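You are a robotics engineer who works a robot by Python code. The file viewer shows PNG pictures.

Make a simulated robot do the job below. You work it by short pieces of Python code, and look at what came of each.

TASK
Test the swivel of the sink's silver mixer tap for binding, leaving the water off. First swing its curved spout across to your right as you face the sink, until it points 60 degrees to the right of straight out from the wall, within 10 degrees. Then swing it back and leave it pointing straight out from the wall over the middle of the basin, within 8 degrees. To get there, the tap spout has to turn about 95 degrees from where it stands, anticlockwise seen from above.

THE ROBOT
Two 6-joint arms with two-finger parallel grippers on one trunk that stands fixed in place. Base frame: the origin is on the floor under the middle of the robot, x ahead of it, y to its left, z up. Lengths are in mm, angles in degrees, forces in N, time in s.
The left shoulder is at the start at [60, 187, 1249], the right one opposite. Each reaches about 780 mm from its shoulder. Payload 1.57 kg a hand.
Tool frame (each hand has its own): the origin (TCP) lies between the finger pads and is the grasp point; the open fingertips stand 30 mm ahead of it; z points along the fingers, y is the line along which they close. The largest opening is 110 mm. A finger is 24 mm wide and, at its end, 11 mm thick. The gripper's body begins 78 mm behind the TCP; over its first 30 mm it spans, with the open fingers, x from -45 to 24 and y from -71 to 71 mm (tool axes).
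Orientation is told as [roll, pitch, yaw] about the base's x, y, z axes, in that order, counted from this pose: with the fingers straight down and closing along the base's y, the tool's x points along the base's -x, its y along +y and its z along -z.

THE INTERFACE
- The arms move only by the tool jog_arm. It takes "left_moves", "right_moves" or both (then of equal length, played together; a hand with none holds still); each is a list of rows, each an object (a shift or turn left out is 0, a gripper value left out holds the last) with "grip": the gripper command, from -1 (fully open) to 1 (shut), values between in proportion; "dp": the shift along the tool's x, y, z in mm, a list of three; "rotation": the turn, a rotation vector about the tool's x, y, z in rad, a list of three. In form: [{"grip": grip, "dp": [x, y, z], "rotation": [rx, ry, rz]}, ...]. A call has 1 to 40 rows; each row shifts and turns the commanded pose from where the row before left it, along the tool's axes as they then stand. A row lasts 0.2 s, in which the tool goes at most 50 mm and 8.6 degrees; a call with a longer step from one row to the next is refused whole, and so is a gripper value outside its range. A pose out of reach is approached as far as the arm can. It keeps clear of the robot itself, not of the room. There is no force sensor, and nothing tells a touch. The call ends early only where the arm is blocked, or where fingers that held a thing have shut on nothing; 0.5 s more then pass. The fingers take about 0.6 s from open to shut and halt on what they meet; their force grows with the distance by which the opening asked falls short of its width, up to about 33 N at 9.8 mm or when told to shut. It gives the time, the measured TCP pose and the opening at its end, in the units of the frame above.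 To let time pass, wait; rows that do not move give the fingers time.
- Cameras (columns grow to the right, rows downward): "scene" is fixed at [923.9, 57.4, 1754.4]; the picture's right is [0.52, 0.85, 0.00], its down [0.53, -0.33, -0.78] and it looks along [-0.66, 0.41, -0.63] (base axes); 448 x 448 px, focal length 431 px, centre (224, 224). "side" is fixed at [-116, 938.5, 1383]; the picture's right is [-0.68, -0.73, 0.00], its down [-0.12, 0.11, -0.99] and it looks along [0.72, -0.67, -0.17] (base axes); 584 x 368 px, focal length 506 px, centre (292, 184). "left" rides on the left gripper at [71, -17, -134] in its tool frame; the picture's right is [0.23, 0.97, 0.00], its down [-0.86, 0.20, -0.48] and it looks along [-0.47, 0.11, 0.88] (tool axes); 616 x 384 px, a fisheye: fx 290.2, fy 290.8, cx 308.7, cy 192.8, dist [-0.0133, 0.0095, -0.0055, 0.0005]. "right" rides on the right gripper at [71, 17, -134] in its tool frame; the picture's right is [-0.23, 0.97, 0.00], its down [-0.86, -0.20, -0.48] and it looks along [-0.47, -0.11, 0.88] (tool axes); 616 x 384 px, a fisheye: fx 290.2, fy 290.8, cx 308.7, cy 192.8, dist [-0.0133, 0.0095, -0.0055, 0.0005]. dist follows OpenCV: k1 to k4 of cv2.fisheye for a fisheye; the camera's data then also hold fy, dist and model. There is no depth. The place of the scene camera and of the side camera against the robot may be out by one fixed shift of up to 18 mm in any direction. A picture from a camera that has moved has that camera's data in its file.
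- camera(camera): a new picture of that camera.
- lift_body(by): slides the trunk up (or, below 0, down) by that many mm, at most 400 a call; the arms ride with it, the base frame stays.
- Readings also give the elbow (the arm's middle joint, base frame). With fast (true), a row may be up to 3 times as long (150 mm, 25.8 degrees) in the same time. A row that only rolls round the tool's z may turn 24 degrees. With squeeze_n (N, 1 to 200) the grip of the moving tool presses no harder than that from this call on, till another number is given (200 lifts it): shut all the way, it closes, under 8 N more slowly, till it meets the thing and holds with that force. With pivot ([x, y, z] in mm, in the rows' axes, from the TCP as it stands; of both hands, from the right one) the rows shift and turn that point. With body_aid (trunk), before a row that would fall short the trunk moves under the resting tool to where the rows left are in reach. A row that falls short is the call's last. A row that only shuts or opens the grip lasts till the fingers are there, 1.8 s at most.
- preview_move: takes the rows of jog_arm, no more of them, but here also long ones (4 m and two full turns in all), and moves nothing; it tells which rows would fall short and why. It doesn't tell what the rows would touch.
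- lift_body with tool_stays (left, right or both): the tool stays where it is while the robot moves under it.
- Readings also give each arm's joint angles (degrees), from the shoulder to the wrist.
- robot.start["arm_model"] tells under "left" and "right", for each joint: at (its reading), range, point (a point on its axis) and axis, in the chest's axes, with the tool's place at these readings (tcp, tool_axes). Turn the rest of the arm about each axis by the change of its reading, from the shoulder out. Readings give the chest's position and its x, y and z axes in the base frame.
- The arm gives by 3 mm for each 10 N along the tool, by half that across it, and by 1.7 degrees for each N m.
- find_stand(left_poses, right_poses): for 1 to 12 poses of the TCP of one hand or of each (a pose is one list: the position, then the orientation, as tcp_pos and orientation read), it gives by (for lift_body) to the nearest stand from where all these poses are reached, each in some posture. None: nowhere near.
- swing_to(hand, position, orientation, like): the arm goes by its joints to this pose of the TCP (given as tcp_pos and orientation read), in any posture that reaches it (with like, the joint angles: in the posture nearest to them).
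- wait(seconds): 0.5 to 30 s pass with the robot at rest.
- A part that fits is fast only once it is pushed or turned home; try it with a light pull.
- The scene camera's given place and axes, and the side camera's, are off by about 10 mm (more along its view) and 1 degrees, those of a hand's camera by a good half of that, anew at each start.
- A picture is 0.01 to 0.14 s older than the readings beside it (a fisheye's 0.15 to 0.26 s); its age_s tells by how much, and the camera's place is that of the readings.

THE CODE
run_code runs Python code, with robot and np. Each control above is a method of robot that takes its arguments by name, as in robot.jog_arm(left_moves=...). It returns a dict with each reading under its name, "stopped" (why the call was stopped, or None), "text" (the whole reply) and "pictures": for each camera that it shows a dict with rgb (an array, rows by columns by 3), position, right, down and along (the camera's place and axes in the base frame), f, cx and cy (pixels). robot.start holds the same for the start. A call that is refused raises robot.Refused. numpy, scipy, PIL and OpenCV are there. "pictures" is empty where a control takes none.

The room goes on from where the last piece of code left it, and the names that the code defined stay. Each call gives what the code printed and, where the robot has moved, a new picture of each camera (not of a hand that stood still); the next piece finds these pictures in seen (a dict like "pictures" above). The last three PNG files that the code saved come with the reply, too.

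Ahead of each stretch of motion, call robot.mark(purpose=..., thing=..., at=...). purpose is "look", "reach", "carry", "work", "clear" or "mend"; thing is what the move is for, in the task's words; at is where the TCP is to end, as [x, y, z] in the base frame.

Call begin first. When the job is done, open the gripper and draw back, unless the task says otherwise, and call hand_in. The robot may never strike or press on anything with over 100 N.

Request:
begin()

```text
The code runs in /workdir/runs/start0.
time: 0.0
left_tcp_pos: [142.5, 432.3, 1377.2]
left_orientation: [-0.1, 0.1, 0.0]
left_finger_gap: 110.0
left_joint angles: [71.6, -3.1, 0.0, 81.4, 0.0, 101.7, -71.6]
left_elbow: [66.2, 204.3, 1538.2]
right_tcp_pos: [400.8, 62.2, 1333.2]
right_orientation: [0.0, 0.0, 0.0]
right_finger_gap: 110.0
right_joint angles: [-36.0, 36.7, 0.0, 33.0, 0.0, 110.3, 36.0]
right_elbow: [219.3, -71.0, 1458.0]
trunk travel left (down, up): [-777.0, 213.0]
chest position: [0.3, 2.1, 1248.8]
chest axes: [[1.0, -0.0002, -0.0004], [0.0002, 1.0, -0.0013], [0.0004, 0.0013, 1.0]]
at 0 s; pictures: scene, right, left, side
```

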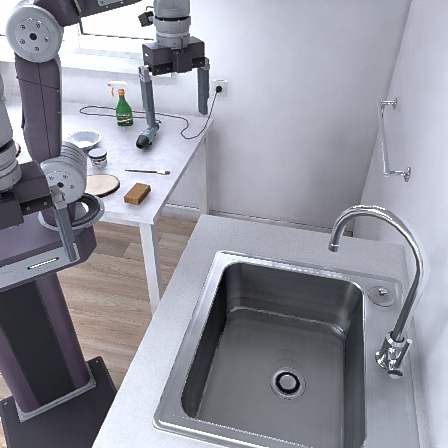

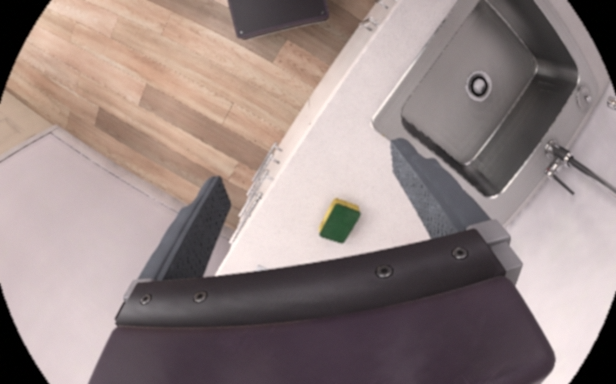

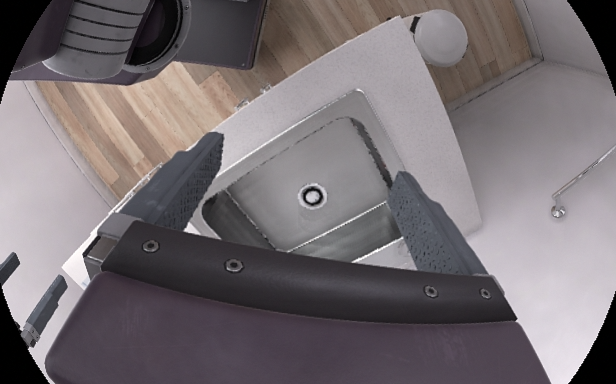

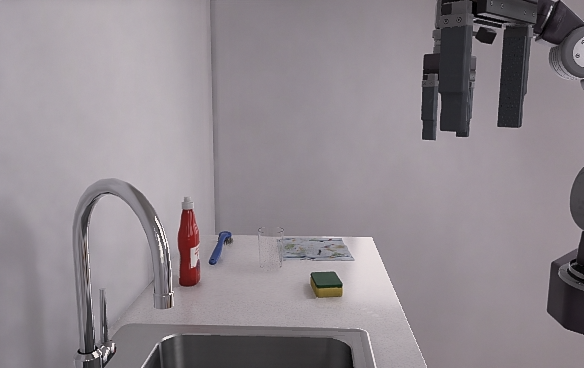

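```python
from PIL import Image
import cv2, json
S=robot.start
print(S.keys())
for k,p in S['pictures'].items():
    print(k,{a:(b if a!='rgb' else b.shape) for a,b in p.items()})
print(S['arm_model'])
def crop(p,box,s,name):
    im=Image.fromarray(np.asarray(p['rgb']).astype(np.uint8)).crop(box)
    im=im.resize((im.width*s,im.height*s),Image.BICUBIC); im.save(name)
P=S['pictures']
crop(P['scene'],(300,180,448,400),5,'a.png')
crop(P['side'],(40,160,220,368),5,'b.png')
crop(P['right'],(500,70,616,230),6,'c.png')
```

```text
dict_keys(['stopped', 'text', 'time', 'left_tcp_pos', 'left_orientation', 'left_finger_gap', 'left_joint angles', 'left_elbow', 'right_tcp_pos', 'right_orientation', 'right_finger_gap', 'right_joint angles', 'right_elbow', 'trunk travel left (down, up)', 'chest position', 'chest axes', 'pictures', 'arm_model'])
scene {'position': array([ 923.9,   57.4, 1754.4]), 'right': array([0.5217, 0.8532, 0.    ]), 'down': array([ 0.5346, -0.3269, -0.7794]), 'along': array([-0.6649,  0.4066, -0.6266]), 'f': 431.2, 'cx': 224.0, 'cy': 224.0, 'age_s': 0.06, 'rgb': (448, 448, 3)}
right {'position': array([ 331.4,   79.6, 1468.1]), 'right': array([2.276e-01, 9.738e-01, 3.000e-04]), 'down': array([ 0.855 , -0.2   ,  0.4784]), 'along': array([ 0.4659, -0.1086, -0.8781]), 'f': 290.2, 'cx': 308.7, 'cy': 192.8, 'fy': 290.8, 'dist': array([-0.0133,  0.0095, -0.0055,  0.0005]), 'model': 'fisheye', 'age_s': 0.212, 'rgb': (384, 616, 3)}
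left {'position': array([  71. ,  416.8, 1509.7]), 'right': array([-2.271e-01,  9.739e-01, -9.000e-04]), 'down': array([0.8549, 0.1998, 0.4787]), 'along': array([ 0.4664,  0.108 , -0.8779]), 'f': 290.2, 'cx': 308.7, 'cy': 192.8, 'fy': 290.8, 'dist': array([-0.0133,  0.0095, -0.0055,  0.0005]), 'model': 'fisheye', 'age_s': 0.172, 'rgb': (384, 616, 3)}
side {'position': array([-116. ,  938.5, 1383. ]), 'right': array([-0.6797, -0.7335,  0.    ]), 'down': array([-0.1227,  0.1137, -0.9859]), 'along': array([ 0.7232, -0.6701, -0.1672]), 'f': 505.5, 'cx': 292.0, 'cy': 184.0, 'age_s': 0.102, 'rgb': (368, 584, 3)}
{'left': {'at': [71.59, -3.07, 0.0, 81.36, -0.01, 101.7, -71.59], 'range': [[-129.0, 129.0], [-18.0, 155.0], [0.0, 0.0], [2.0, 147.0], [-164.0, 164.0], [-55.0, 115.0], [-172.0, 172.0]], 'point': [[59.6, 185.9, -99.4], [59.5, 185.8, 0.6], [58.0, 181.3, 86.2], [65.1, 202.5, 287.7], [87.8, 270.8, 336.8], [140.7, 429.5, 371.7], [140.7, 429.6, 301.7]], 'axis': [[-0.0004, -0.0013, 1.0], [-0.9488, 0.3158, 0.0], [0.0, 0.0, 0.0], [-0.9488, 0.3158, 0.0], [-0.3092, -0.9288, -0.2043], [-0.9488, 0.3158, 0.0002], [-0.0003, -0.0015, 1.0]], 'slides': [False, False, False, False, False, False, False], 'tcp': [140.7, 429.9, 128.7], 'tool_axes': [[-1.0, 0.0, -0.0003], [0.0, 1.0, 0.0015], [0.0003, 0.0015, -1.0]]}, 'right': {'at': [-35.99, 36.74, 0.0, 32.96, 0.01, 110.29, 36.0], 'range': [[-129.0, 129.0], [-18.0, 155.0], [0.0, 0.0], [2.0, 147.0], [-164.0, 164.0], [-55.0, 115.0], [-172.0, 172.0]], 'point': [[59.6, -188.8, -99.9], [59.5, -188.9, 0.1], [101.0, -158.9, 68.9], [219.4, -73.1, 209.3], [271.0, -35.6, 268.6], [400.7, 58.5, 328.0], [400.7, 58.6, 258.0]], 'axis': [[0.0004, 0.0013, -1.0], [-0.5876, 0.8091, 0.0008], [0.0, 0.0, 0.0], [-0.5876, 0.8091, 0.0008], [0.7587, 0.5507, 0.3479],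 [-0.5877, 0.8091, 0.001], [0.0004, 0.0015, -1.0]], 'slides': [False, False, False, False, False, False, False], 'tcp': [400.8, 58.9, 85.0], 'tool_axes': [[-1.0, 0.0, -0.0004], [0.0, 1.0, 0.0015], [0.0004, 0.0015, -1.0]]}}
at 0 s; pictures: a.png, b.png, c.png
```

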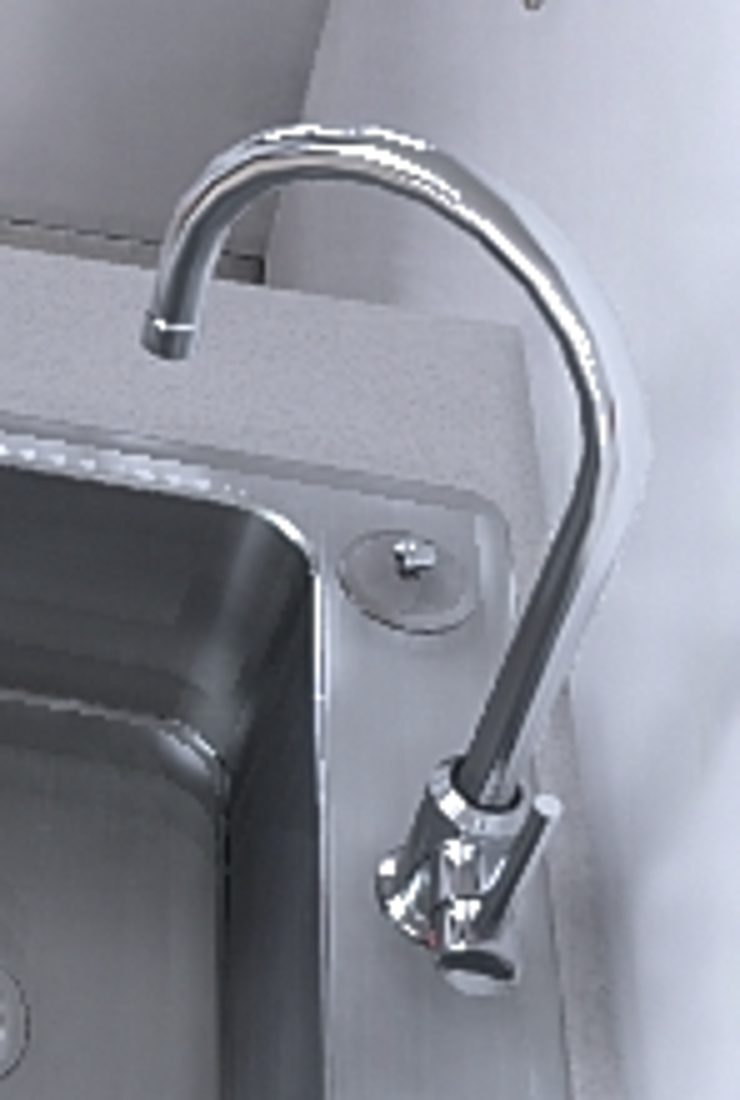

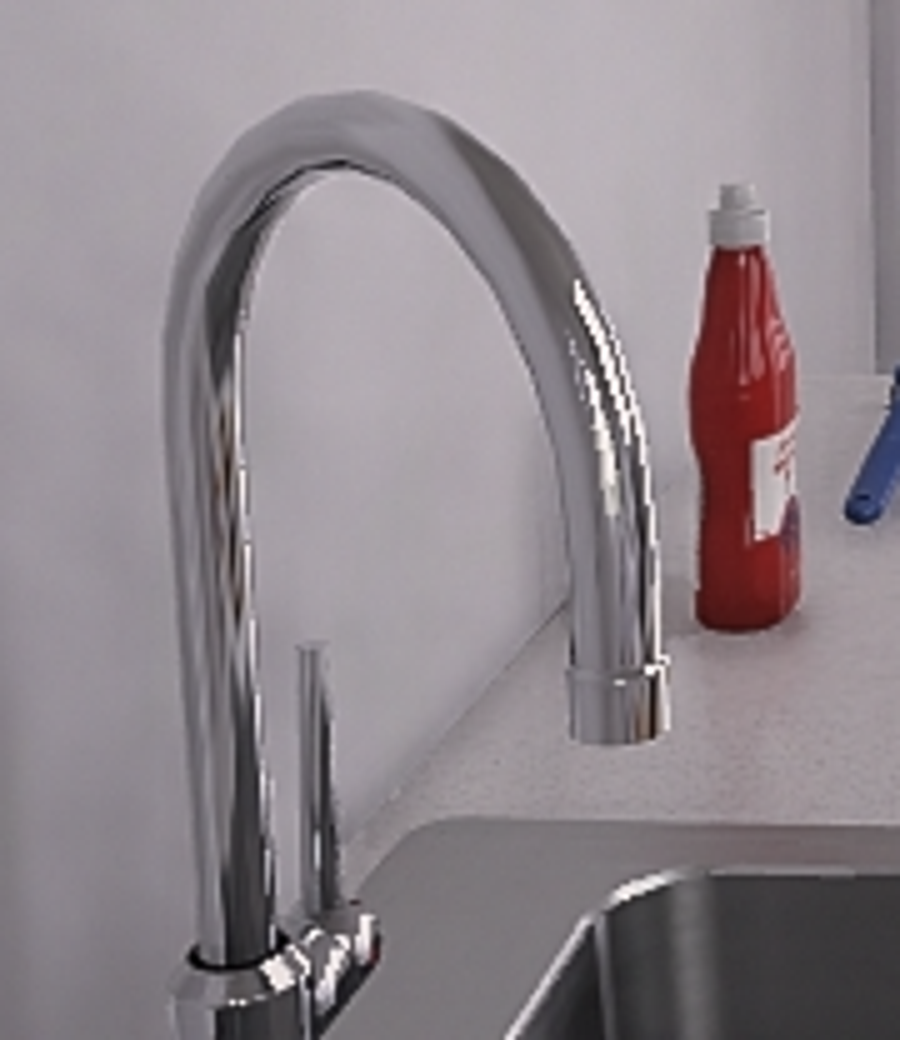

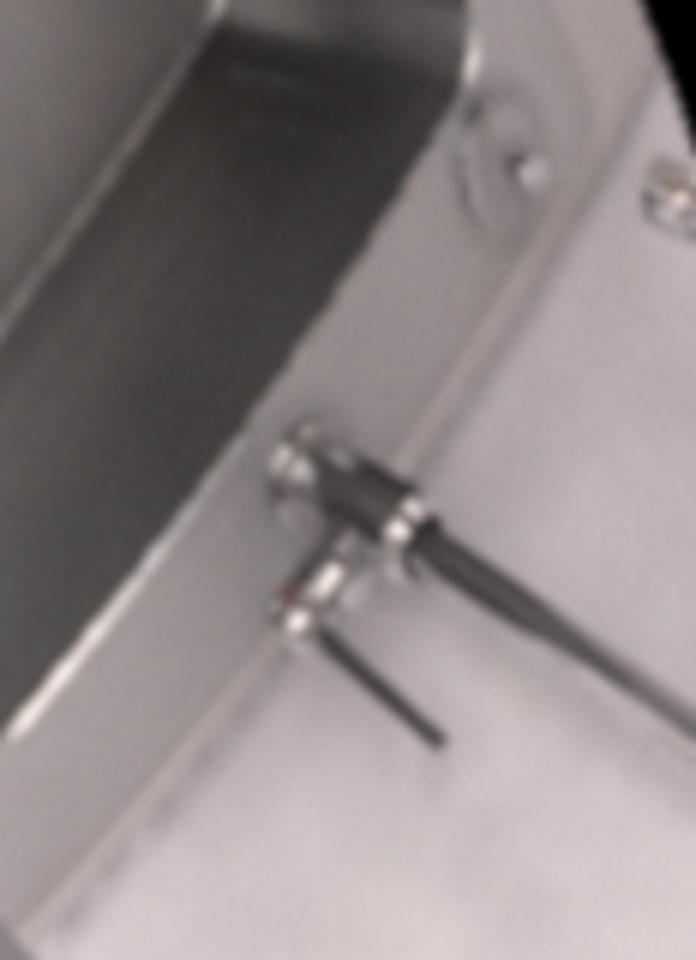

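```python
def ray(p,u,v):
    if p.get('model')=='fisheye':
        K=np.array([[p['f'],0,p['cx']],[0,p['fy'],p['cy']],[0,0,1.]])
        x,y=cv2.fisheye.undistortPoints(np.array([[[u,v]]],float),K,np.array(p['dist'],float))[0,0]
    else:
        x=(u-p['cx'])/p['f']; y=(v-p['cy'])/p['f']
    d=x*np.array(p['right'])+y*np.array(p['down'])+np.array(p['along'])
    return np.array(p['position'],float),d/np.linalg.norm(d)
def proj(p,X):
    X=np.atleast_2d(X)-p['position']
    c=np.stack([X@p['right'],X@p['down'],X@p['along']],1)
    if p.get('model')=='fisheye':
        r=np.hypot(c[:,0],c[:,1]); th=np.arctan2(r,c[:,2]); k=p['dist']
        td=th*(1+k[0]*th**2+k[1]*th**4+k[2]*th**6+k[3]*th**8)
        return np.stack([p['f']*td*c[:,0]/r+p['cx'],p['fy']*td*c[:,1]/r+p['cy']],1)
    return np.stack([p['f']*c[:,0]/c[:,2]+p['cx'],p['f']*c[:,1]/c[:,2]+p['cy']],1)
def tri(rs):
    A=np.zeros((3,3));b=np.zeros(3)
    for o,d in rs:
        M=np.eye(3)-np.outer(d,d);A+=M;b+=M@o
    X=np.linalg.solve(A,b)
    return X.round(1),[round(float(np.linalg.norm(np.cross(X-o,d))),1) for o,d in rs]
def onz(p,u,v,z):
    o,d=ray(p,u,v); return o+d*(z-o[2])/d[2]
sc,si,ri,le=P['scene'],P['side'],P['right'],P['left']
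print('tip',tri([ray(sc,333,249),ray(si,163.6,307.6)]))
print('collar',tri([ray(sc,397.4,337),ray(si,87.6,350)]),tri([ray(sc,397.4,337),ray(si,87.6,350),ray(ri,570,161)]))
print('lever',tri([ray(sc,409.2,341),ray(si,102.4,289.6)]),tri([ray(sc,409.2,341),ray(si,102.4,289.6),ray(ri,573.7,193.7)]))
print('drain',tri([ray(sc,287,382),ray(le,313,196),ray(ri,479,86)]))
crop(sc,(0,0,448,448),3,'a.png');crop(si,(0,0,584,368),2,'b.png');crop(le,(0,0,616,384),2,'c.png')
```

```text
tip (array([ 447.4,  636.8, 1114.7]), [4.7, 4.7])
collar (array([637., 670., 994.]), [4.4, 4.4]) (array([640.2, 668. , 993.7]), [5.4, 4.9, 3.5])
lever (array([ 682.8,  623.2, 1067.4]), [4.2, 4.2]) (array([ 684.7,  621.4, 1066.2]), [4.2, 5.3, 3.3])
drain (array([490.2, 521.8, 741.7]), [7.7, 5.7, 7.0])
at 0 s; pictures: a.png, b.png, c.png
```

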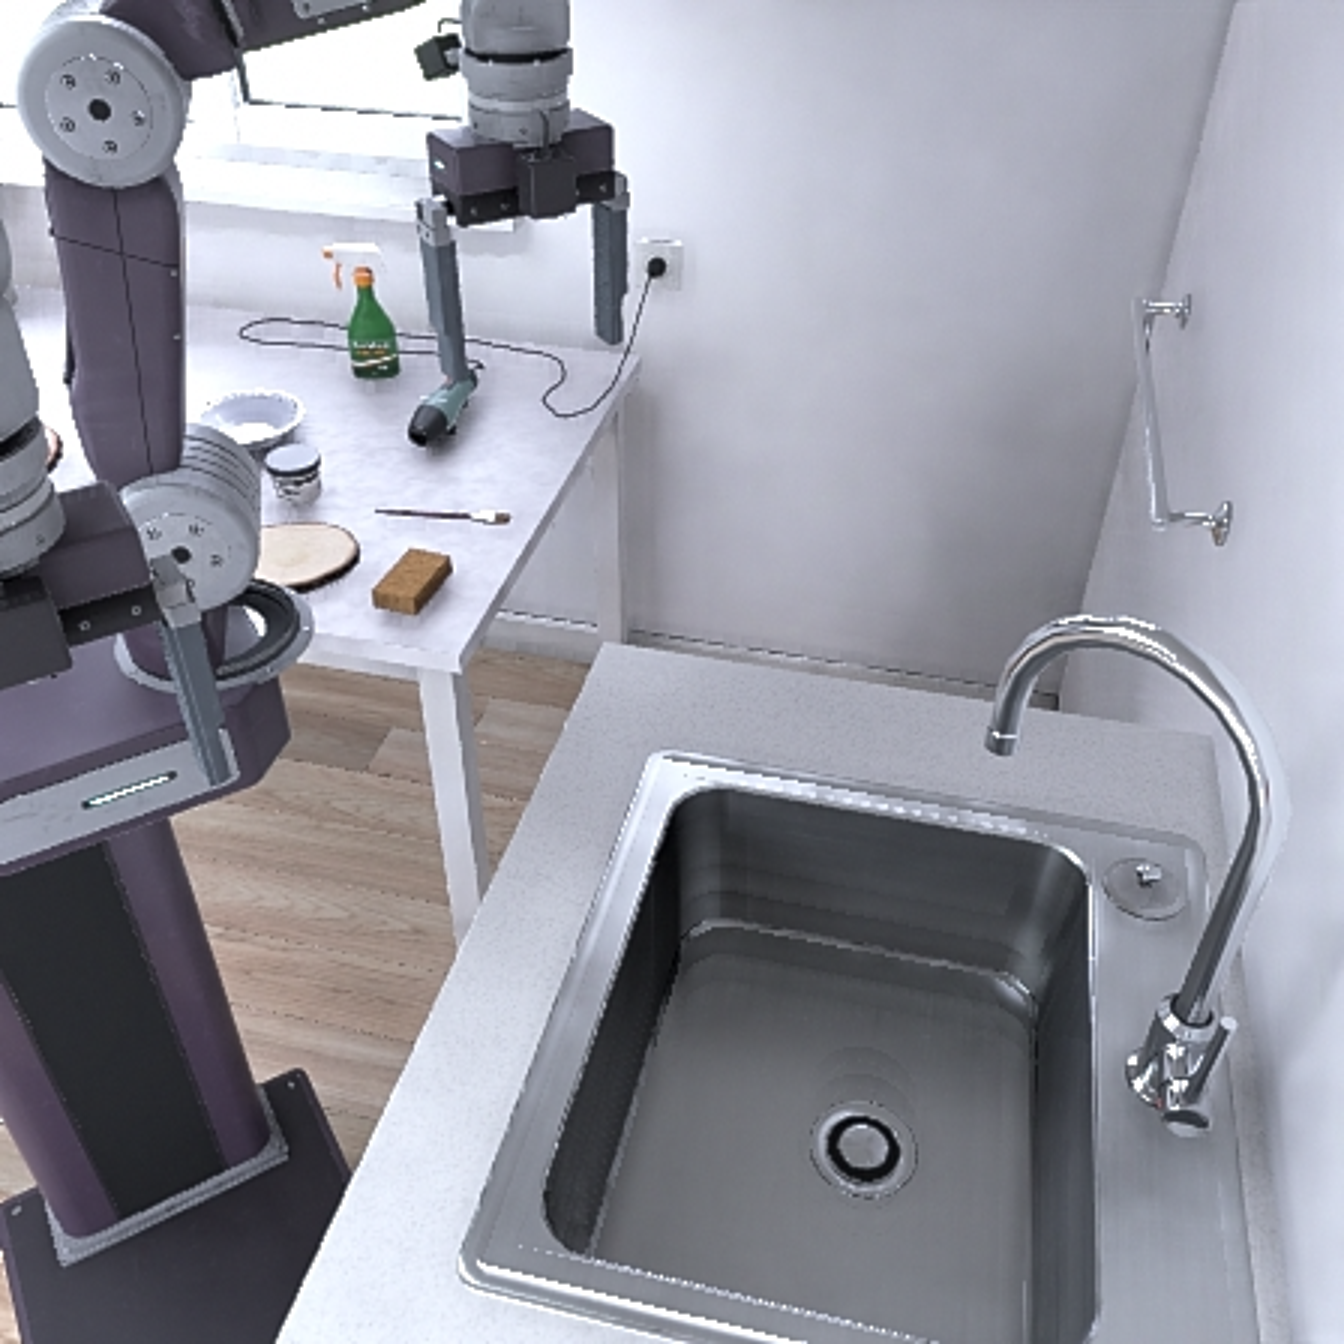

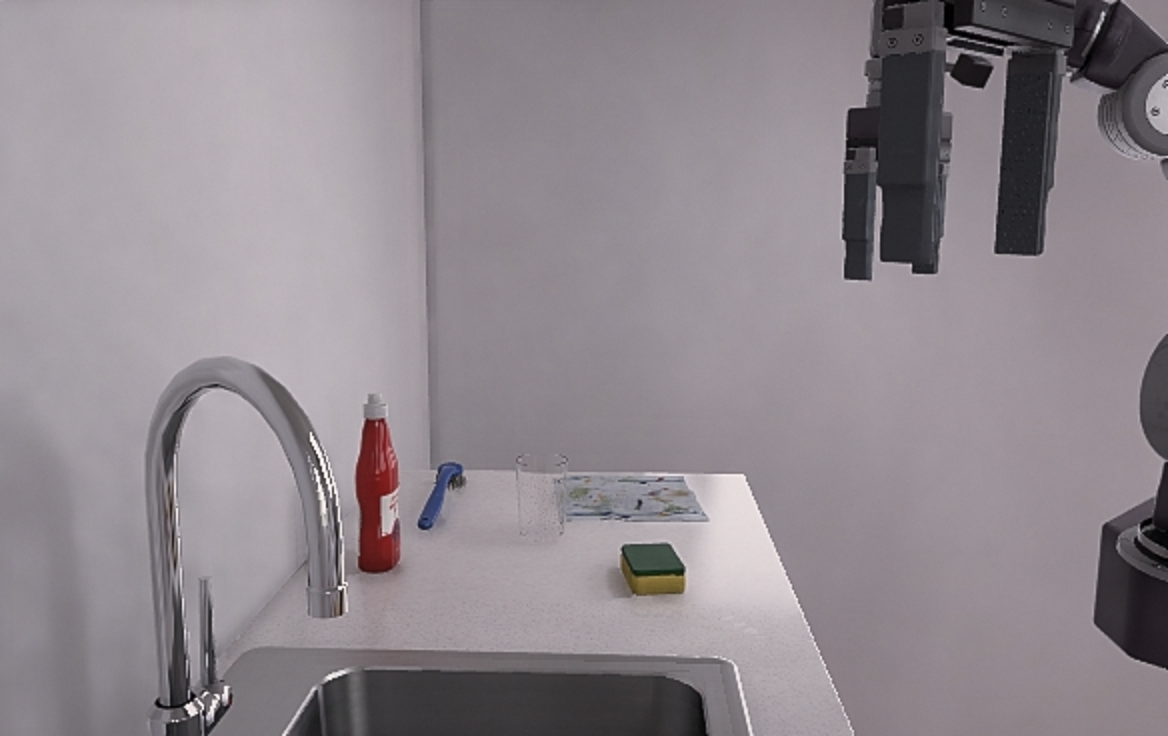

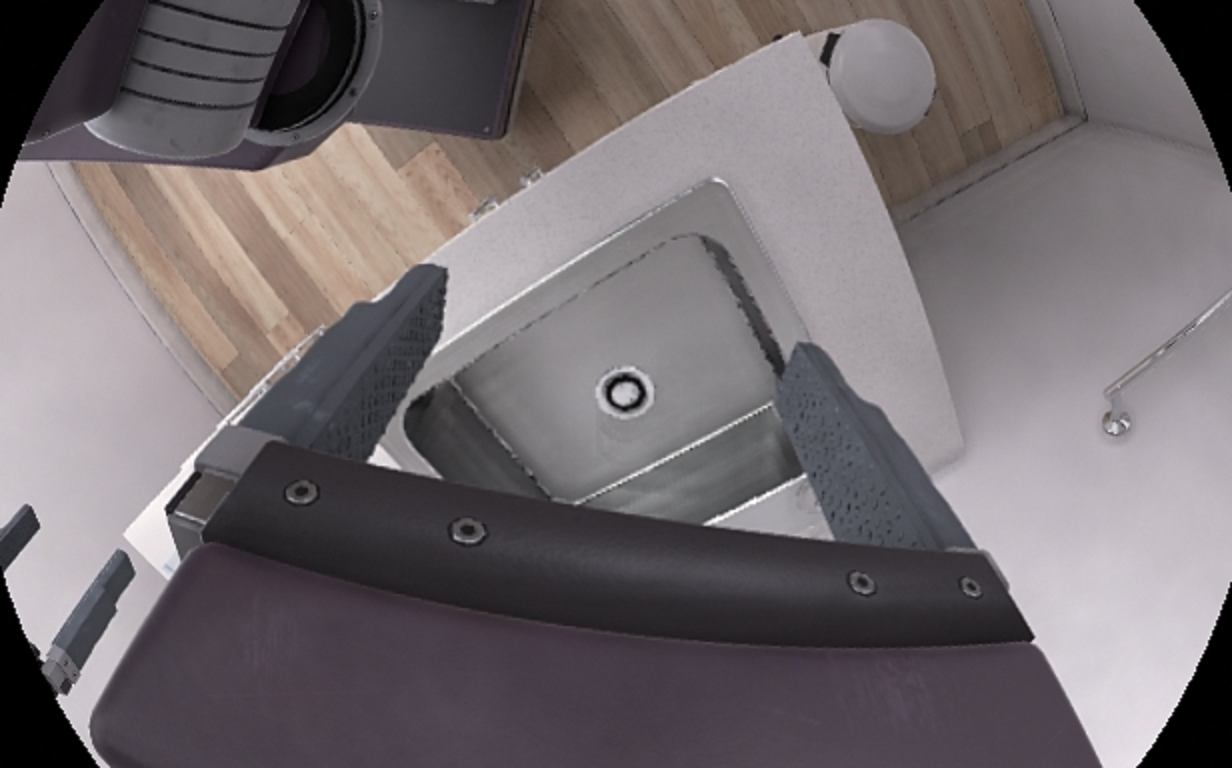

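```python
print('corner',tri([ray(sc,604/3,644/3),ray(le,799/2,32/2)]))
print('backcorner',tri([ray(sc,1213/3,736/3),ray(le,966/2,452/2)]))
print('rimNL',tri([ray(sc,655/3,753/3),ray(le,720/2,178/2)]))
print('rimNR',tri([ray(sc,462/3,1280/3),ray(ri,372.5,121),ray(si,735/2,659/2)]))
def dirz(p,a,b,z=900):
    A=onz(p,*a,z);B=onz(p,*b,z);d=B-A
    print(A.round(),B.round(),round(np.degrees(np.arctan2(d[1],d[0])),1))
dirz(sc,(604/3,644/3),(277/3,1340/3))
dirz(sc,(646/3,770/3),(461/3,1255/3))
dirz(sc,(1093/3,900/3),(1098/3,1300/3))
dirz(sc,(604/3,644/3),(1213/3,736/3))
dirz(sc,(1213/3,736/3),(1258/3,1340/3))
dirz(le,(799/2,32/2),(420/2,262/2))
dirz(le,(799/2,32/2),(966/2,452/2))
dirz(si,(852/2,734/2),(745/2,475/2))
dirz(ri,(392,8),(218,272))
```

```text
corner (array([-48.5, 572. , 911.6]), [4.6, 4.6])
backcorner (array([ 384.7, 1017.4,  901.8]), [1.4, 1.4])
rimNL (array([126.1, 532.7, 909.5]), [6.0, 6.0])
rimNR (array([497.4, 161.9, 912. ]), [8.0, 9.4, 3.1])
[-62. 574. 900.] [469.  39. 900.] -45.2
[133. 512. 900.] [479. 162. 900.] -45.3
[476. 758. 900.] [725. 507. 900.] -45.2
[-62. 574. 900.] [ 384. 1017.  900.] 44.8
[ 384. 1017.  900.] [797. 576. 900.] -46.9
[-49. 580. 900.] [291. 239. 900.] -45.0
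[-49. 580. 900.] [ 386. 1021.  900.] 45.4
[343. 180. 900.] [ 955. -440.  900.] -45.4
[280. 254. 900.] [ 821. -297.  900.] -45.5
at 0 s; pictures: none, as the robot has not moved
```

```python
from scipy.spatial.transform import Rotation as Rot
from scipy.optimize import least_squares
AM=S['arm_model']['left']
q0=np.array(AM['at']); rng=np.array(AM['range'])
pts=np.array(AM['point']); axs=np.array(AM['axis'])
CP=np.array(S['chest position']); CA=np.array(S['chest axes']).T
def fk(q,dz=0,full=False):
    R=np.eye(3);t=np.zeros(3);J=[]
    for i in range(7):
        J.append(CA@(R@pts[i]+t)+CP+[0,0,dz])
        if i==2: continue
        Ri=Rot.from_rotvec(axs[i]/np.linalg.norm(axs[i])*np.radians(q[i]-q0[i])).as_matrix()
        t=R@(pts[i]-Ri@pts[i])+t; R=R@Ri
    p=CA@(R@np.array(AM['tcp'])+t)+CP+[0,0,dz]; Rt=CA@R@np.array(AM['tool_axes']).T
    return (p,Rt,np.array(J)) if full else (p,Rt)
R0=np.diag([-1.,1,-1])
def Rof(o): return Rot.from_euler('xyz',o,degrees=True).as_matrix()@R0
idx=[0,1,3,4,5,6]
def ik(p,R,qi,dz=0):
    def f(x):
        q=np.zeros(7);q[idx]=x;pp,RR=fk(q,dz)
        return np.r_[pp-p,200*Rot.from_matrix(RR@R.T).as_rotvec()]
    r=least_squares(f,np.clip(np.array(qi)[idx],rng[idx,0]+.01,rng[idx,1]-.01),bounds=(rng[idx,0],rng[idx,1]),max_nfev=40)
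    q=np.zeros(7);q[idx]=r.x
    return q,np.linalg.norm(r.fun)
print(fk(q0)[0])
C=np.array([639.,669.]); RAD=194
u=np.array([np.cos(np.radians(189.7)),np.sin(np.radians(189.7)),0]); n=np.array([-u[1],u[0],0])
def onplane(p,a,b):
    o,d=ray(p,a,b); X=o+d*((np.r_[C,0]-o)@n)/(d@n); return round((X-np.r_[C,0])@u,1),round(X[2],1)
for a,b in [(618,738),(617,675),(614,560),(595,430),(550,300),(470,190),(350,128),(250,190),(205,340),(215,600),(238,950)]:
    print(onplane(si,40+a/5,160+b/5))
print('diam', 88/5/505.5*((np.array([447,637,1150])-si['position'])@si['along']),100/5/505.5*((np.array([447,637,1120])-si['position'])@si['along']))
def tip(a,z=1140,r=None): 
    r=RAD if r is None else r
    return np.r_[C+r*np.array([np.cos(np.radians(a)),np.sin(np.radians(a))]),z]
for tilt,h0,h1,dz in [(0,25,45,0),(15,20,50,0),(20,15,55,0),(30,15,45,0),(30,15,45,-100),(30,15,45,-200),(20,20,50,100),(10,25,50,0),(10,25,50,-60)]:
    print(tilt,h0,h1,dz)
    q=np.array([60,60,0,80,0,-30,0.])
    res=[]
    q,e=ik(tip(237.5),Rof([0,-90+tilt,(h0+h1)/2]),[35,50,0,100,0,-30,0],dz); qm=q
    for ss in ([.375,.25,.125,0],[.5,.625,.75,.875,1]):
        q=qm
        for s in ss:
            q,e=ik(tip(190+95*s),Rof([0,-90+tilt,h0+(h1-h0)*s]),q,dz); res.append((s,q.round(),round(e,1)))
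    for r in sorted(res,key=lambda r:r[0])[::2]: print('   ',r)
```

```text
[ 141.13746  432.13917 1376.88485]
(np.float64(186.3), np.float64(1113.6))
(np.float64(187.1), np.float64(1131.1))
(np.float64(188.0), np.float64(1162.5))
(np.float64(182.6), np.float64(1196.2))
(np.float64(166.5), np.float64(1228.1))
(np.float64(134.6), np.float64(1253.2))
(np.float64(80.9), np.float64(1264.1))
(np.float64(28.1), np.float64(1240.3))
(np.float64(-2.3), np.float64(1190.7))
(np.float64(-7.3), np.float64(1107.6))
(np.float64(-8.7), np.float64(991.6))
diam 22.56679833827893 25.84254599406528
0 25 45 0
    (0, array([ 62.,  52.,   0.,  99., -44., -55.,  20.]), np.float64(45.4))
    (0.25, array([ 50.,  44.,   0., 114., -23., -55.,   9.]), np.float64(53.3))
    (0.5, array([ 33.,  45.,   0., 113.,   2., -55.,  -1.]), np.float64(49.7))
    (0.75, array([ 21.,  55.,   0.,  97.,  23., -55., -11.]), np.float64(32.5))
    (1, array([ 15.,  72.,   0.,  67.,  38., -55., -24.]), np.float64(0.1))
15 20 50 0
    (0, array([ 65.,  52.,   0.,  97., -57., -55.,  27.]), np.float64(0.1))
    (0.25, array([ 51.,  44.,   0., 116., -28., -55.,  10.]), np.float64(5.3))
    (0.5, array([ 33.,  44.,   0., 116.,   2., -55.,  -1.]), np.float64(2.0))
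    (0.75, array([ 19.,  51.,   0.,  99.,  31., -48., -16.]), np.float64(0.0))
    (1, array([ 13.,  66.,   0.,  63.,  64., -40., -46.]), np.float64(0.0))
20 15 55 0
    (0, array([ 67.,  51.,   0.,  91., -71., -51.,  38.]), np.float64(0.0))
    (0.25, array([ 53.,  42.,   0., 114., -35., -49.,  14.]), np.float64(0.0))
    (0.5, array([ 33.,  41.,   0., 116.,   3., -47.,  -1.]), np.float64(0.0))
    (0.75, array([ 18.,  49.,   0.,  96.,  41., -41., -23.]), np.float64(0.0))
    (1, array([ 12.,  68.,   0.,  53.,  84., -40., -65.]), np.float64(0.0))
30 15 45 0
    (0, array([ 65.,  48.,   0.,  88., -86., -42.,  54.]), np.float64(0.0))
    (0.25, array([ 53.,  38.,   0., 109., -51., -34.,  30.]), np.float64(0.0))
    (0.5, array([ 36.,  37.,   0., 111., -11., -28.,   7.]), np.float64(0.0))
    (0.75, array([ 23.,  45.,   0.,  94.,  36., -22., -27.]), np.float64(0.0))
    (1, array([ 17.,  61.,   0.,  58.,  98., -24., -84.]), np.float64(0.0))
30 15 45 -100
    (0, array([  65.,   37.,    0.,   82., -104.,  -43.,   78.]), np.float64(0.0))
    (0.25, array([ 53.,  25.,   0., 104., -79., -26.,  62.]), np.float64(0.0))
    (0.5, array([ 36.,  24.,   0., 106., -28., -11.,  25.]), np.float64(0.0))
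    (0.75, array([ 23.,  34.,   0.,  89.,  82., -13., -74.]), np.float64(0.0))
    (1, array([  17.,   54.,    0.,   51.,  126.,  -30., -115.]), np.float64(0.0))
30 15 45 -200
    (0, array([ 65.,  32.,   0.,  68.,  59.,  50., -78.]), np.float64(0.0))
    (0.25, array([ 53.,  18.,   0.,  91.,  62.,  30., -75.]), np.float64(0.0))
    (0.5, array([ 36.,  17.,   0.,  93.,  26.,  12., -28.]), np.float64(0.0))
    (0.75, array([ 23.,  28.,   0.,  75., -36.,  22.,  42.]), np.float64(0.0))
    (1, array([ 17.,  61.,   0.,  14., -31.,  52.,  35.]), np.float64(2.6))
20 20 50 100
    (0, array([ 65.,  65.,   0.,  90., -55., -54.,  21.]), np.float64(0.0))
    (0.25, array([ 51.,  58.,   0., 108., -27., -55.,   7.]), np.float64(10.3))
    (0.5, array([ 33.,  58.,   0., 109.,   2., -55.,  -1.]), np.float64(8.1))
    (0.75, array([ 20.,  65.,   0.,  91.,  29., -49., -12.]), np.float64(0.0))
    (1, array([ 14.,  80.,   0.,  52.,  66., -37., -46.]), np.float64(0.0))
10 25 50 0
    (0, array([ 63.,  51.,   0., 101., -46., -55.,  21.]), np.float64(13.3))
    (0.25, array([ 49.,  43.,   0., 116., -21., -55.,   7.]), np.float64(21.3))
    (0.5, array([ 31.,  44.,   0., 115.,   7., -55.,  -3.]), np.float64(17.9))
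    (0.75, array([ 18.,  54.,   0.,  98.,  31., -55., -14.]), np.float64(1.4))
    (1, array([ 13.,  68.,   0.,  63.,  57., -45., -39.]), np.float64(0.0))
10 25 50 -60
    (0, array([ 64.,  43.,   0., 103., -48., -55.,  25.]), np.float64(1.0))
    (0.25, array([ 49.,  36.,   0., 119., -22., -55.,   9.]), np.float64(4.9))
    (0.5, array([ 31.,  37.,   0., 118.,   8., -55.,  -3.]), np.float64(1.3))
    (0.75, array([ 18.,  45.,   0., 100.,  34., -49., -19.]), np.float64(0.0))
    (1, array([ 13.,  60.,   0.,  65.,  62., -42., -47.]), np.float64(0.0))
at 0 s; pictures: none, as the robot has not moved
```

```python
from PIL import ImageDraw
def overlay(p,box,s,name,polys):
    im=Image.fromarray(np.asarray(p['rgb']).astype(np.uint8)).crop(box)
    im=im.resize((im.width*s,im.height*s),Image.BICUBIC); d=ImageDraw.Draw(im)
    for X in polys:
        uv=(proj(p,np.array(X))-box[:2])*s
        if len(uv)>1: d.line([tuple(a) for a in uv],fill=(255,0,0),width=1)
        else: d.ellipse([uv[0,0]-2,uv[0,1]-2,uv[0,0]+2,uv[0,1]+2],fill=(0,255,0))
    im.save(name)
def tips(pos,o,gap):
    R=Rof(o);out=[]
    for sg in (1,-1):
        out.append([np.array(pos)+R@np.array([x,sg*(gap/2+y),30]) for x,y in [(-12,0),(12,0),(12,11),(-12,11),(-12,0)]])
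    return out
T=tips(S['left_tcp_pos'],S['left_orientation'],110)+tips(S['right_tcp_pos'],S['right_orientation'],110)
overlay(sc,(130,80,230,150),10,'a.png',T)
overlay(sc,(45,220,105,280),10,'b.png',T)
overlay(si,(410,90,540,155),10,'c.png',T)
```

```text
at 0 s; pictures: a.png, b.png, c.png
```

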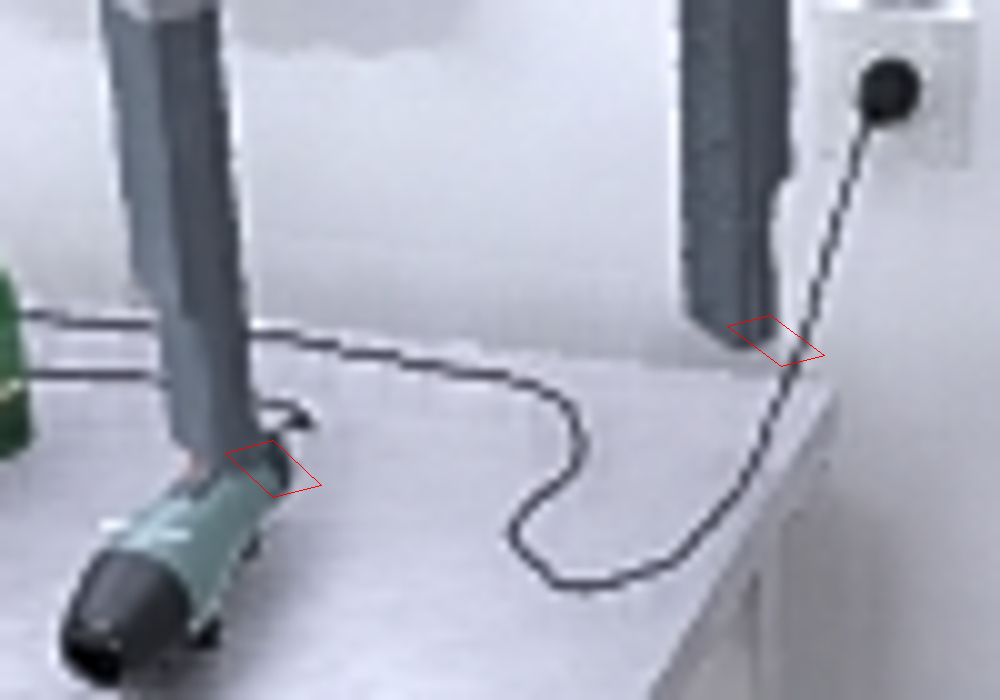

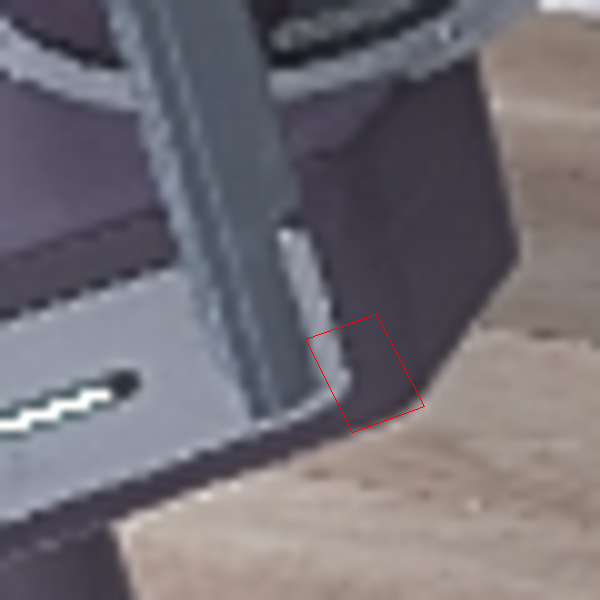

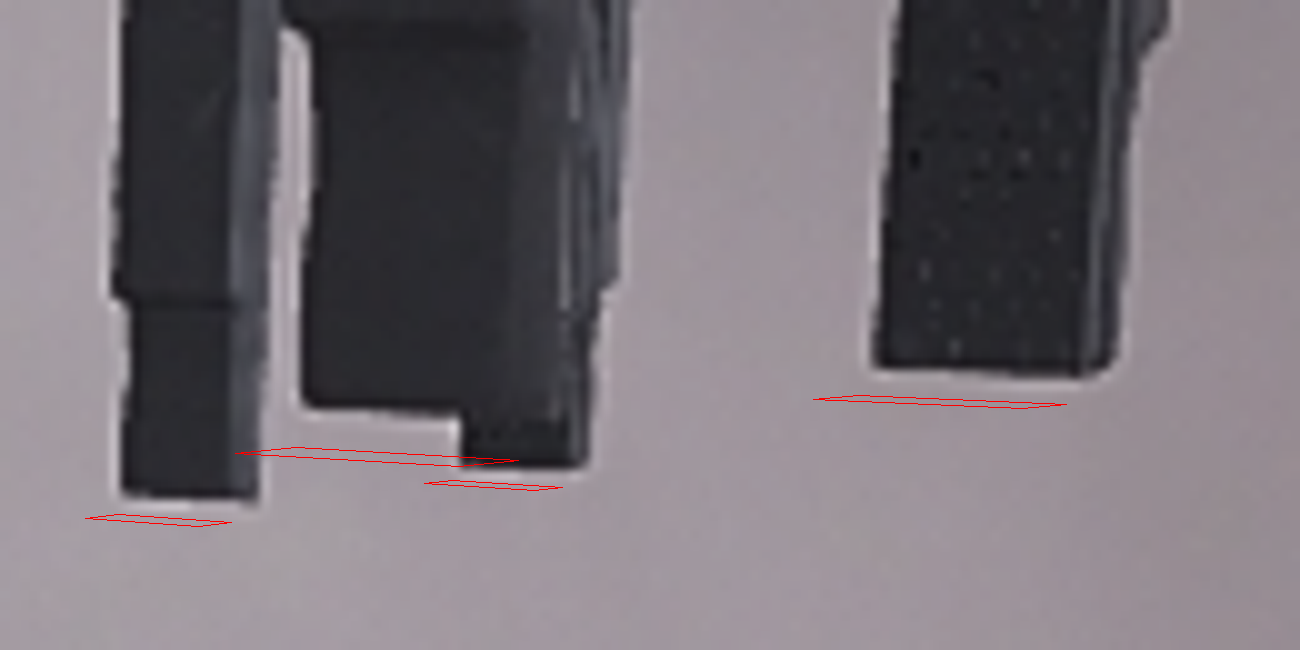

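```python
ctr=[np.mean(t[:4],0) for t in T]
known=[]
for i,off in [(0,(-4.5,-1.5)),(1,(-5.3,-1.7)),(2,(-9.6,-1.2))]: known.append(('scene',sc,ctr[i],proj(sc,ctr[i])[0]+off))
for i,off in [(0,(5.8,-4.7)),(1,(5.5,-3.1)),(2,(3.2,-2.3)),(3,(3.0,-2.0))]: known.append(('side',si,ctr[i],proj(si,ctr[i])[0]+off))
obs={'tip':[('scene',sc,333,249),('side',si,163.6,307.6)],
'collar':[('scene',sc,397.4,337),('side',si,87.6,350),('right',ri,570,161)],
'lever':[('scene',sc,409.2,341),('side',si,102.4,289.6),('right',ri,573.7,193.7)],
'drain':[('scene',sc,287.7,382),('left',le,312.5,196.3),('right',ri,479,86)],
'corner':[('scene',sc,604/3,644/3),('left',le,799/2,16)],
'back':[('scene',sc,1213/3,736/3),('left',le,483,226)],
'rimNL':[('scene',sc,655/3,753/3),('left',le,360,89)],
'rimNR':[('scene',sc,462/3,1280/3),('right',ri,372.5,121),('side',si,366,329.5)],
'plug':[('scene',sc,382.5,291),('right',ri,588.3,98.7)]}
cams=['scene','side','left','right']
def adj(p,x):
    A=np.stack([p['right'],p['down'],p['along']],1); B=A@Rot.from_rotvec(np.radians(x[3:])).as_matrix()
    q=dict(p); q['position']=p['position']+A@x[:3]; q['right'],q['down'],q['along']=B.T; return q
def bundle():
    names=list(obs)
    X0=np.concatenate([tri([ray(p,a,b) for _,p,a,b in obs[k]])[0] for k in names])
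    sig={'scene':[11,11,14,.7,.7,.7],'side':[11,11,14,.7,.7,.7],'left':[3.5,3.5,5,.4,.4,.4],'right':[3.5,3.5,5,.4,.4,.4]}
    def f(x):
        cx={c:x[6*i:6*i+6] for i,c in enumerate(cams)}; r=[cx[c]/sig[c] for c in cams]
        for c,p,X,uv in known: r.append((proj(adj(p,cx[c]),X)[0]-uv)/.8)
        for j,k in enumerate(names):
            for c,p,a,b in obs[k]: r.append((proj(adj(p,cx[c]),x[24+3*j:27+3*j])[0]-[a,b])/.9)
        return np.concatenate(r)
    r=least_squares(f,np.r_[np.zeros(24),X0],loss='soft_l1')
    sd=np.sqrt(np.diag(np.linalg.inv(r.jac.T@r.jac)))
    cx={c:r.x[6*i:6*i+6] for i,c in enumerate(cams)}; X={k:r.x[24+3*j:27+3*j] for j,k in enumerate(names)}
    for c in cams: print(c,cx[c].round(2))
    for j,k in enumerate(names): print(k,X[k].round(1),sd[24+3*j:27+3*j].round(1))
    print('cost',r.cost,np.abs(r.fun).max())
    return cx,X
cx,X=bundle()
d=X['tip']-X['collar'];print(np.hypot(*d[:2]),np.degrees(np.arctan2(d[1],d[0]))%360)
sca=adj(sc,cx['scene']); sia=adj(si,cx['side'])
dirz(sca,(604/3,644/3),(277/3,1340/3));dirz(sca,(1093/3,900/3),(1098/3,1300/3));dirz(sia,(852/2,734/2),(745/2,475/2))
def spout(C,a,R,z0):
    u=np.array([np.cos(np.radians(a)),np.sin(np.radians(a)),0]);c=np.r_[C[:2],0];zc=z0+54
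    L=[c+[0,0,z0-121]]+[c+u*(R/2)*(1-np.cos(t))+[0,0,zc+R/2*np.sin(t)] for t in np.linspace(0,np.pi,30)]+[c+u*R+[0,0,z0]]
    return L
sp=spout(X['collar'],np.degrees(np.arctan2(d[1],d[0])),np.hypot(*d[:2]),X['tip'][2])
overlay(sca,(300,180,448,400),5,'a.png',[sp]);overlay(sia,(40,160,220,368),5,'b.png',[sp])
overlay(adj(le,cx['left']),(180,110,440,220),5,'c.png',T[:2])
```

```text
scene [7.06e+00 6.41e+00 1.27e+01 3.60e-01 1.90e-01 1.00e-02]
side [-1.98  3.38  8.03 -0.13 -0.05 -0.38]
left [-0.16  0.57 -0.75 -0.12 -0.01  0.09]
right [-2.18  1.04 -4.81 -0.11  0.21 -0.75]
tip [ 447.9  640.9 1112.5] [3.4 4.  3.3]
collar [635.8 672.9 991.9] [4.  4.2 4.8]
lever [ 680.9  626.7 1064.1] [3.8 4.1 4.5]
drain [489.6 525.  744.5] [4.1 5.  7.5]
corner [-45.6 577.8 911.6] [6.3 5.3 8.7]
back [ 387.8 1020.3  903.6] [4.6 8.8 7.5]
rimNL [129.4 538.4 910.3] [4.4 4.4 6.7]
rimNR [497.6 168.6 910.9] [3.9 3.2 4.4]
plug [497.4 798.3 935.3] [4.5 7.3 7.3]
cost 7.835095332367238 2.0073919306625814
190.57325317890212 189.66505843460115
[-59. 586. 900.] [470.  53. 900.] -45.2
[476. 766. 900.] [724. 516. 900.] -45.4
[344. 183. 900.] [ 946. -424.  900.] -45.2
at 0 s; pictures: a.png, b.png, c.png
```

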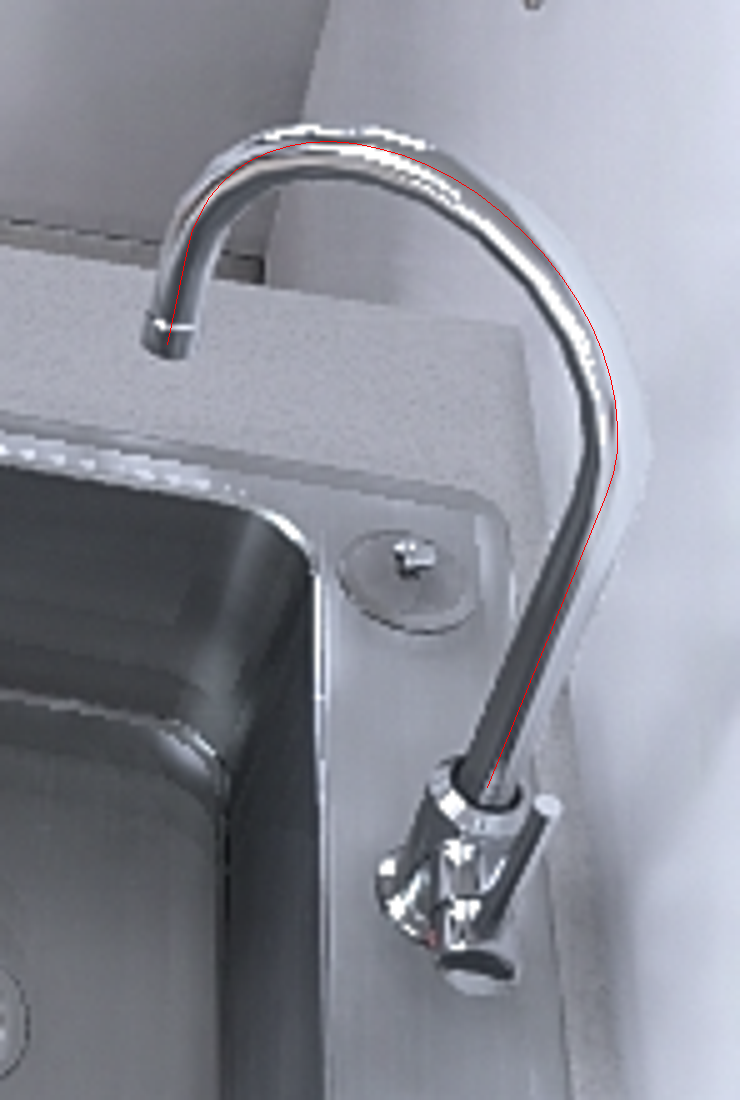

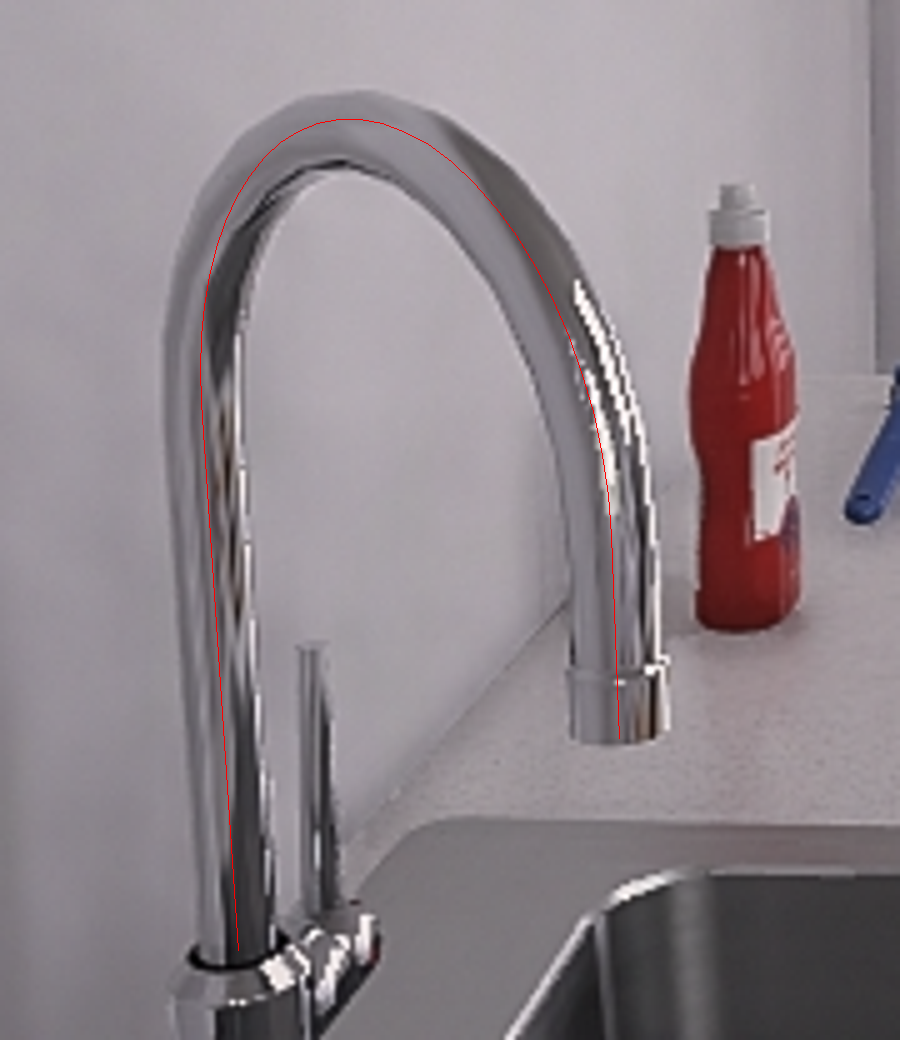

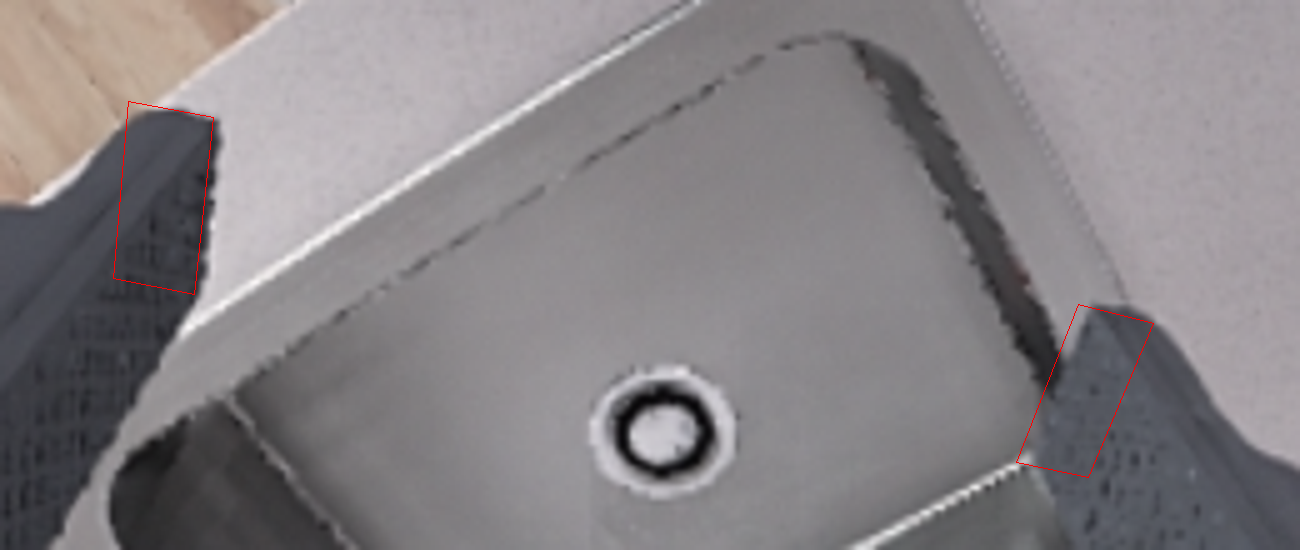

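```python
C=X['collar'][:2].copy(); RAD=190.6; A0=189.7; ZG=1146
spd=np.concatenate([np.linspace(a,b,8) for a,b in zip(sp[:-1],sp[1:])])
def handpts(p,R,gap=110):
    L=[[x,s*(gap/2+y),z] for x in(-12,12) for s in(1,-1) for y in(0,12) for z in np.linspace(-78,30,10)]
    L+=[[x,y,-78] for x in(-45,24) for y in np.linspace(-71,71,9)]
    return p+np.array(L)@R.T
for tilt,h0,h1 in [(22,20,58),(22,22,60),(20,22,60)]:
    Rg=Rof([0,-90+tilt,h0]); pg=tip(A0,ZG); pp=pg-70*Rg[:,2]
    qp,e=ik(pp,Rg,[70,50,0,90,-70,-50,38]); print(tilt,h0,h1,pp.round(),qp.round(1),round(e,2))
    q=qp
    for s in np.linspace(0,1,7):
        q,e=ik(tip(A0+97*s,ZG),Rof([0,-90+tilt,h0+(h1-h0)*s]),q);print('    ',q.round(),round(e,1))
    for s in np.linspace(0,1,11):
        p,R=fk(q0+(qp-q0)*s);H=handpts(p,R)
        print(p.round(),round(np.linalg.norm(H[:,None]-spd[None],axis=2).min()),end='; ')
    print()
```

```text
22 20 58 [ 387.  619. 1172.] [ 71.9  38.3   0.  107.5 -70.2 -50.9  34.7] 0.0
     [ 65.  48.   0.  94. -66. -46.  37.] 0.0
     [ 56.  41.   0. 110. -41. -44.  20.] 0.0
     [ 44.  39.   0. 117. -15. -44.   7.] 0.0
     [ 31.  40.   0. 114.  11. -42.  -5.] 0.0
     [ 21.  45.   0. 101.  37. -39. -21.] 0.0
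     [ 15.  54.   0.  80.  65. -38. -44.] 0.0
     [ 12.  71.   0.  44.  96. -42. -77.] 0.0
[ 141.  432. 1377.] 364; [ 133.  503. 1351.] 355; [ 127.  569. 1331.] 330; [ 129.  628. 1315.] 300; [ 143.  678. 1302.] 267; [ 170.  715. 1286.] 235; [ 210.  736. 1267.] 201; [ 257.  737. 1243.] 159; [ 307.  717. 1216.] 96; [ 352.  677. 1191.] 37; [ 387.  619. 1172.] 64; 
22 22 60 [ 388.  617. 1172.] [ 70.9  37.3   0.  109.8 -66.2 -49.8  32.4] 0.0
     [ 64.  47.   0.  96. -62. -45.  35.] 0.0
     [ 55.  41.   0. 111. -37. -44.  18.] 0.0
     [ 43.  38.   0. 117. -11. -44.   5.] 0.0
     [ 30.  40.   0. 113.  16. -42.  -7.] 0.0
     [ 20.  45.   0. 100.  42. -39. -24.] 0.0
     [ 14.  55.   0.  79.  69. -39. -47.] 0.0
     [ 12.  73.   0.  38. 100. -45. -81.] 0.0
[ 141.  432. 1377.] 364; [ 135.  501. 1350.] 354; [ 131.  565. 1328.] 329; [ 134.  622. 1311.] 297; [ 148.  670. 1296.] 264; [ 174.  706. 1280.] 231; [ 213.  727. 1260.] 197; [ 259.  729. 1237.] 153; [ 308.  710. 1212.] 92; [ 353.  672. 1189.] 36; [ 388.  617. 1172.] 64; 
20 22 60 [ 387.  616. 1170.] [ 71.4  38.5   0.  110.6 -63.9 -52.6  29.3] 0.0
     [ 64.  48.   0.  97. -60. -47.  32.] 0.0
     [ 55.  42.   0. 112. -35. -47.  16.] 0.0
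     [ 43.  40.   0. 118. -10. -48.   4.] 0.0
     [ 30.  41.   0. 114.  15. -46.  -7.] 0.0
     [ 20.  46.   0. 101.  40. -42. -22.] 0.0
     [ 14.  56.   0.  79.  66. -41. -43.] 0.0
     [ 11.  73.   0.  40.  95. -45. -76.] 0.0
[ 141.  432. 1377.] 364; [ 136.  502. 1349.] 352; [ 133.  566. 1326.] 326; [ 136.  624. 1308.] 294; [ 151.  672. 1291.] 260; [ 178.  708. 1273.] 228; [ 216.  727. 1253.] 193; [ 261.  729. 1230.] 150; [ 309.  709. 1206.] 89; [ 353.  671. 1184.] 36; [ 387.  616. 1170.] 64;
at 0 s; pictures: none, as the robot has not moved
```

```python
TILT=22;H0=21;H1=57
Rg=Rof([0,-90+TILT,H0]); pg=tip(A0,ZG); pp=pg-88*Rg[:,2]
qp,e=ik(pp,Rg,[70,40,0,110,-70,-50,35]); print(pp,qp,e)
print(min(np.linalg.norm(handpts(*fk(q0+(qp-q0)*s))[:,None]-spd[None],axis=2).min() for s in np.linspace(0,1,60)))
robot.mark(purpose='reach',thing='tap spout',at=[float(v) for v in pg])
r=robot.swing_to(hand='left',position=[float(v) for v in pp],orientation=[0,-90+TILT,H0],like=[float(v) for v in qp])
print(r['text'])
```

```text
[ 371.74803329  611.58366006 1178.96538022] [ 73.50962538  35.41110047   0.         111.56534051 -69.90366872
 -51.55625007  33.50397464] 4.4505528713076153e-13
50.27976163738313
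time: 4.3
left_tcp_pos: [370.9, 611.6, 1178.7]
left_orientation: [0.4, -67.8, 20.8]
left_finger_gap: 110.0
left_joint angles: [73.5, 34.8, 0.0, 112.1, -69.8, -51.4, 33.3]
left_elbow: [115.5, 369.6, 1464.6]
right_tcp_pos: [401.3, 63.2, 1333.1]
right_orientation: [0.0, 0.1, 0.0]
right_finger_gap: 110.0
right_joint angles: [-35.9, 36.9, 0.0, 32.6, 0.0, 110.5, 35.9]
right_elbow: [220.5, -70.2, 1459.8]
trunk travel left (down, up): [-777.0, 213.0]
chest position: [1.3, 2.5, 1249.2]
chest axes: [[1.0, 0.0, -0.0007], [0.0, 1.0, -0.0018], [0.0007, 0.0018, 1.0]]
at 4 s; pictures: scene, left, side
```

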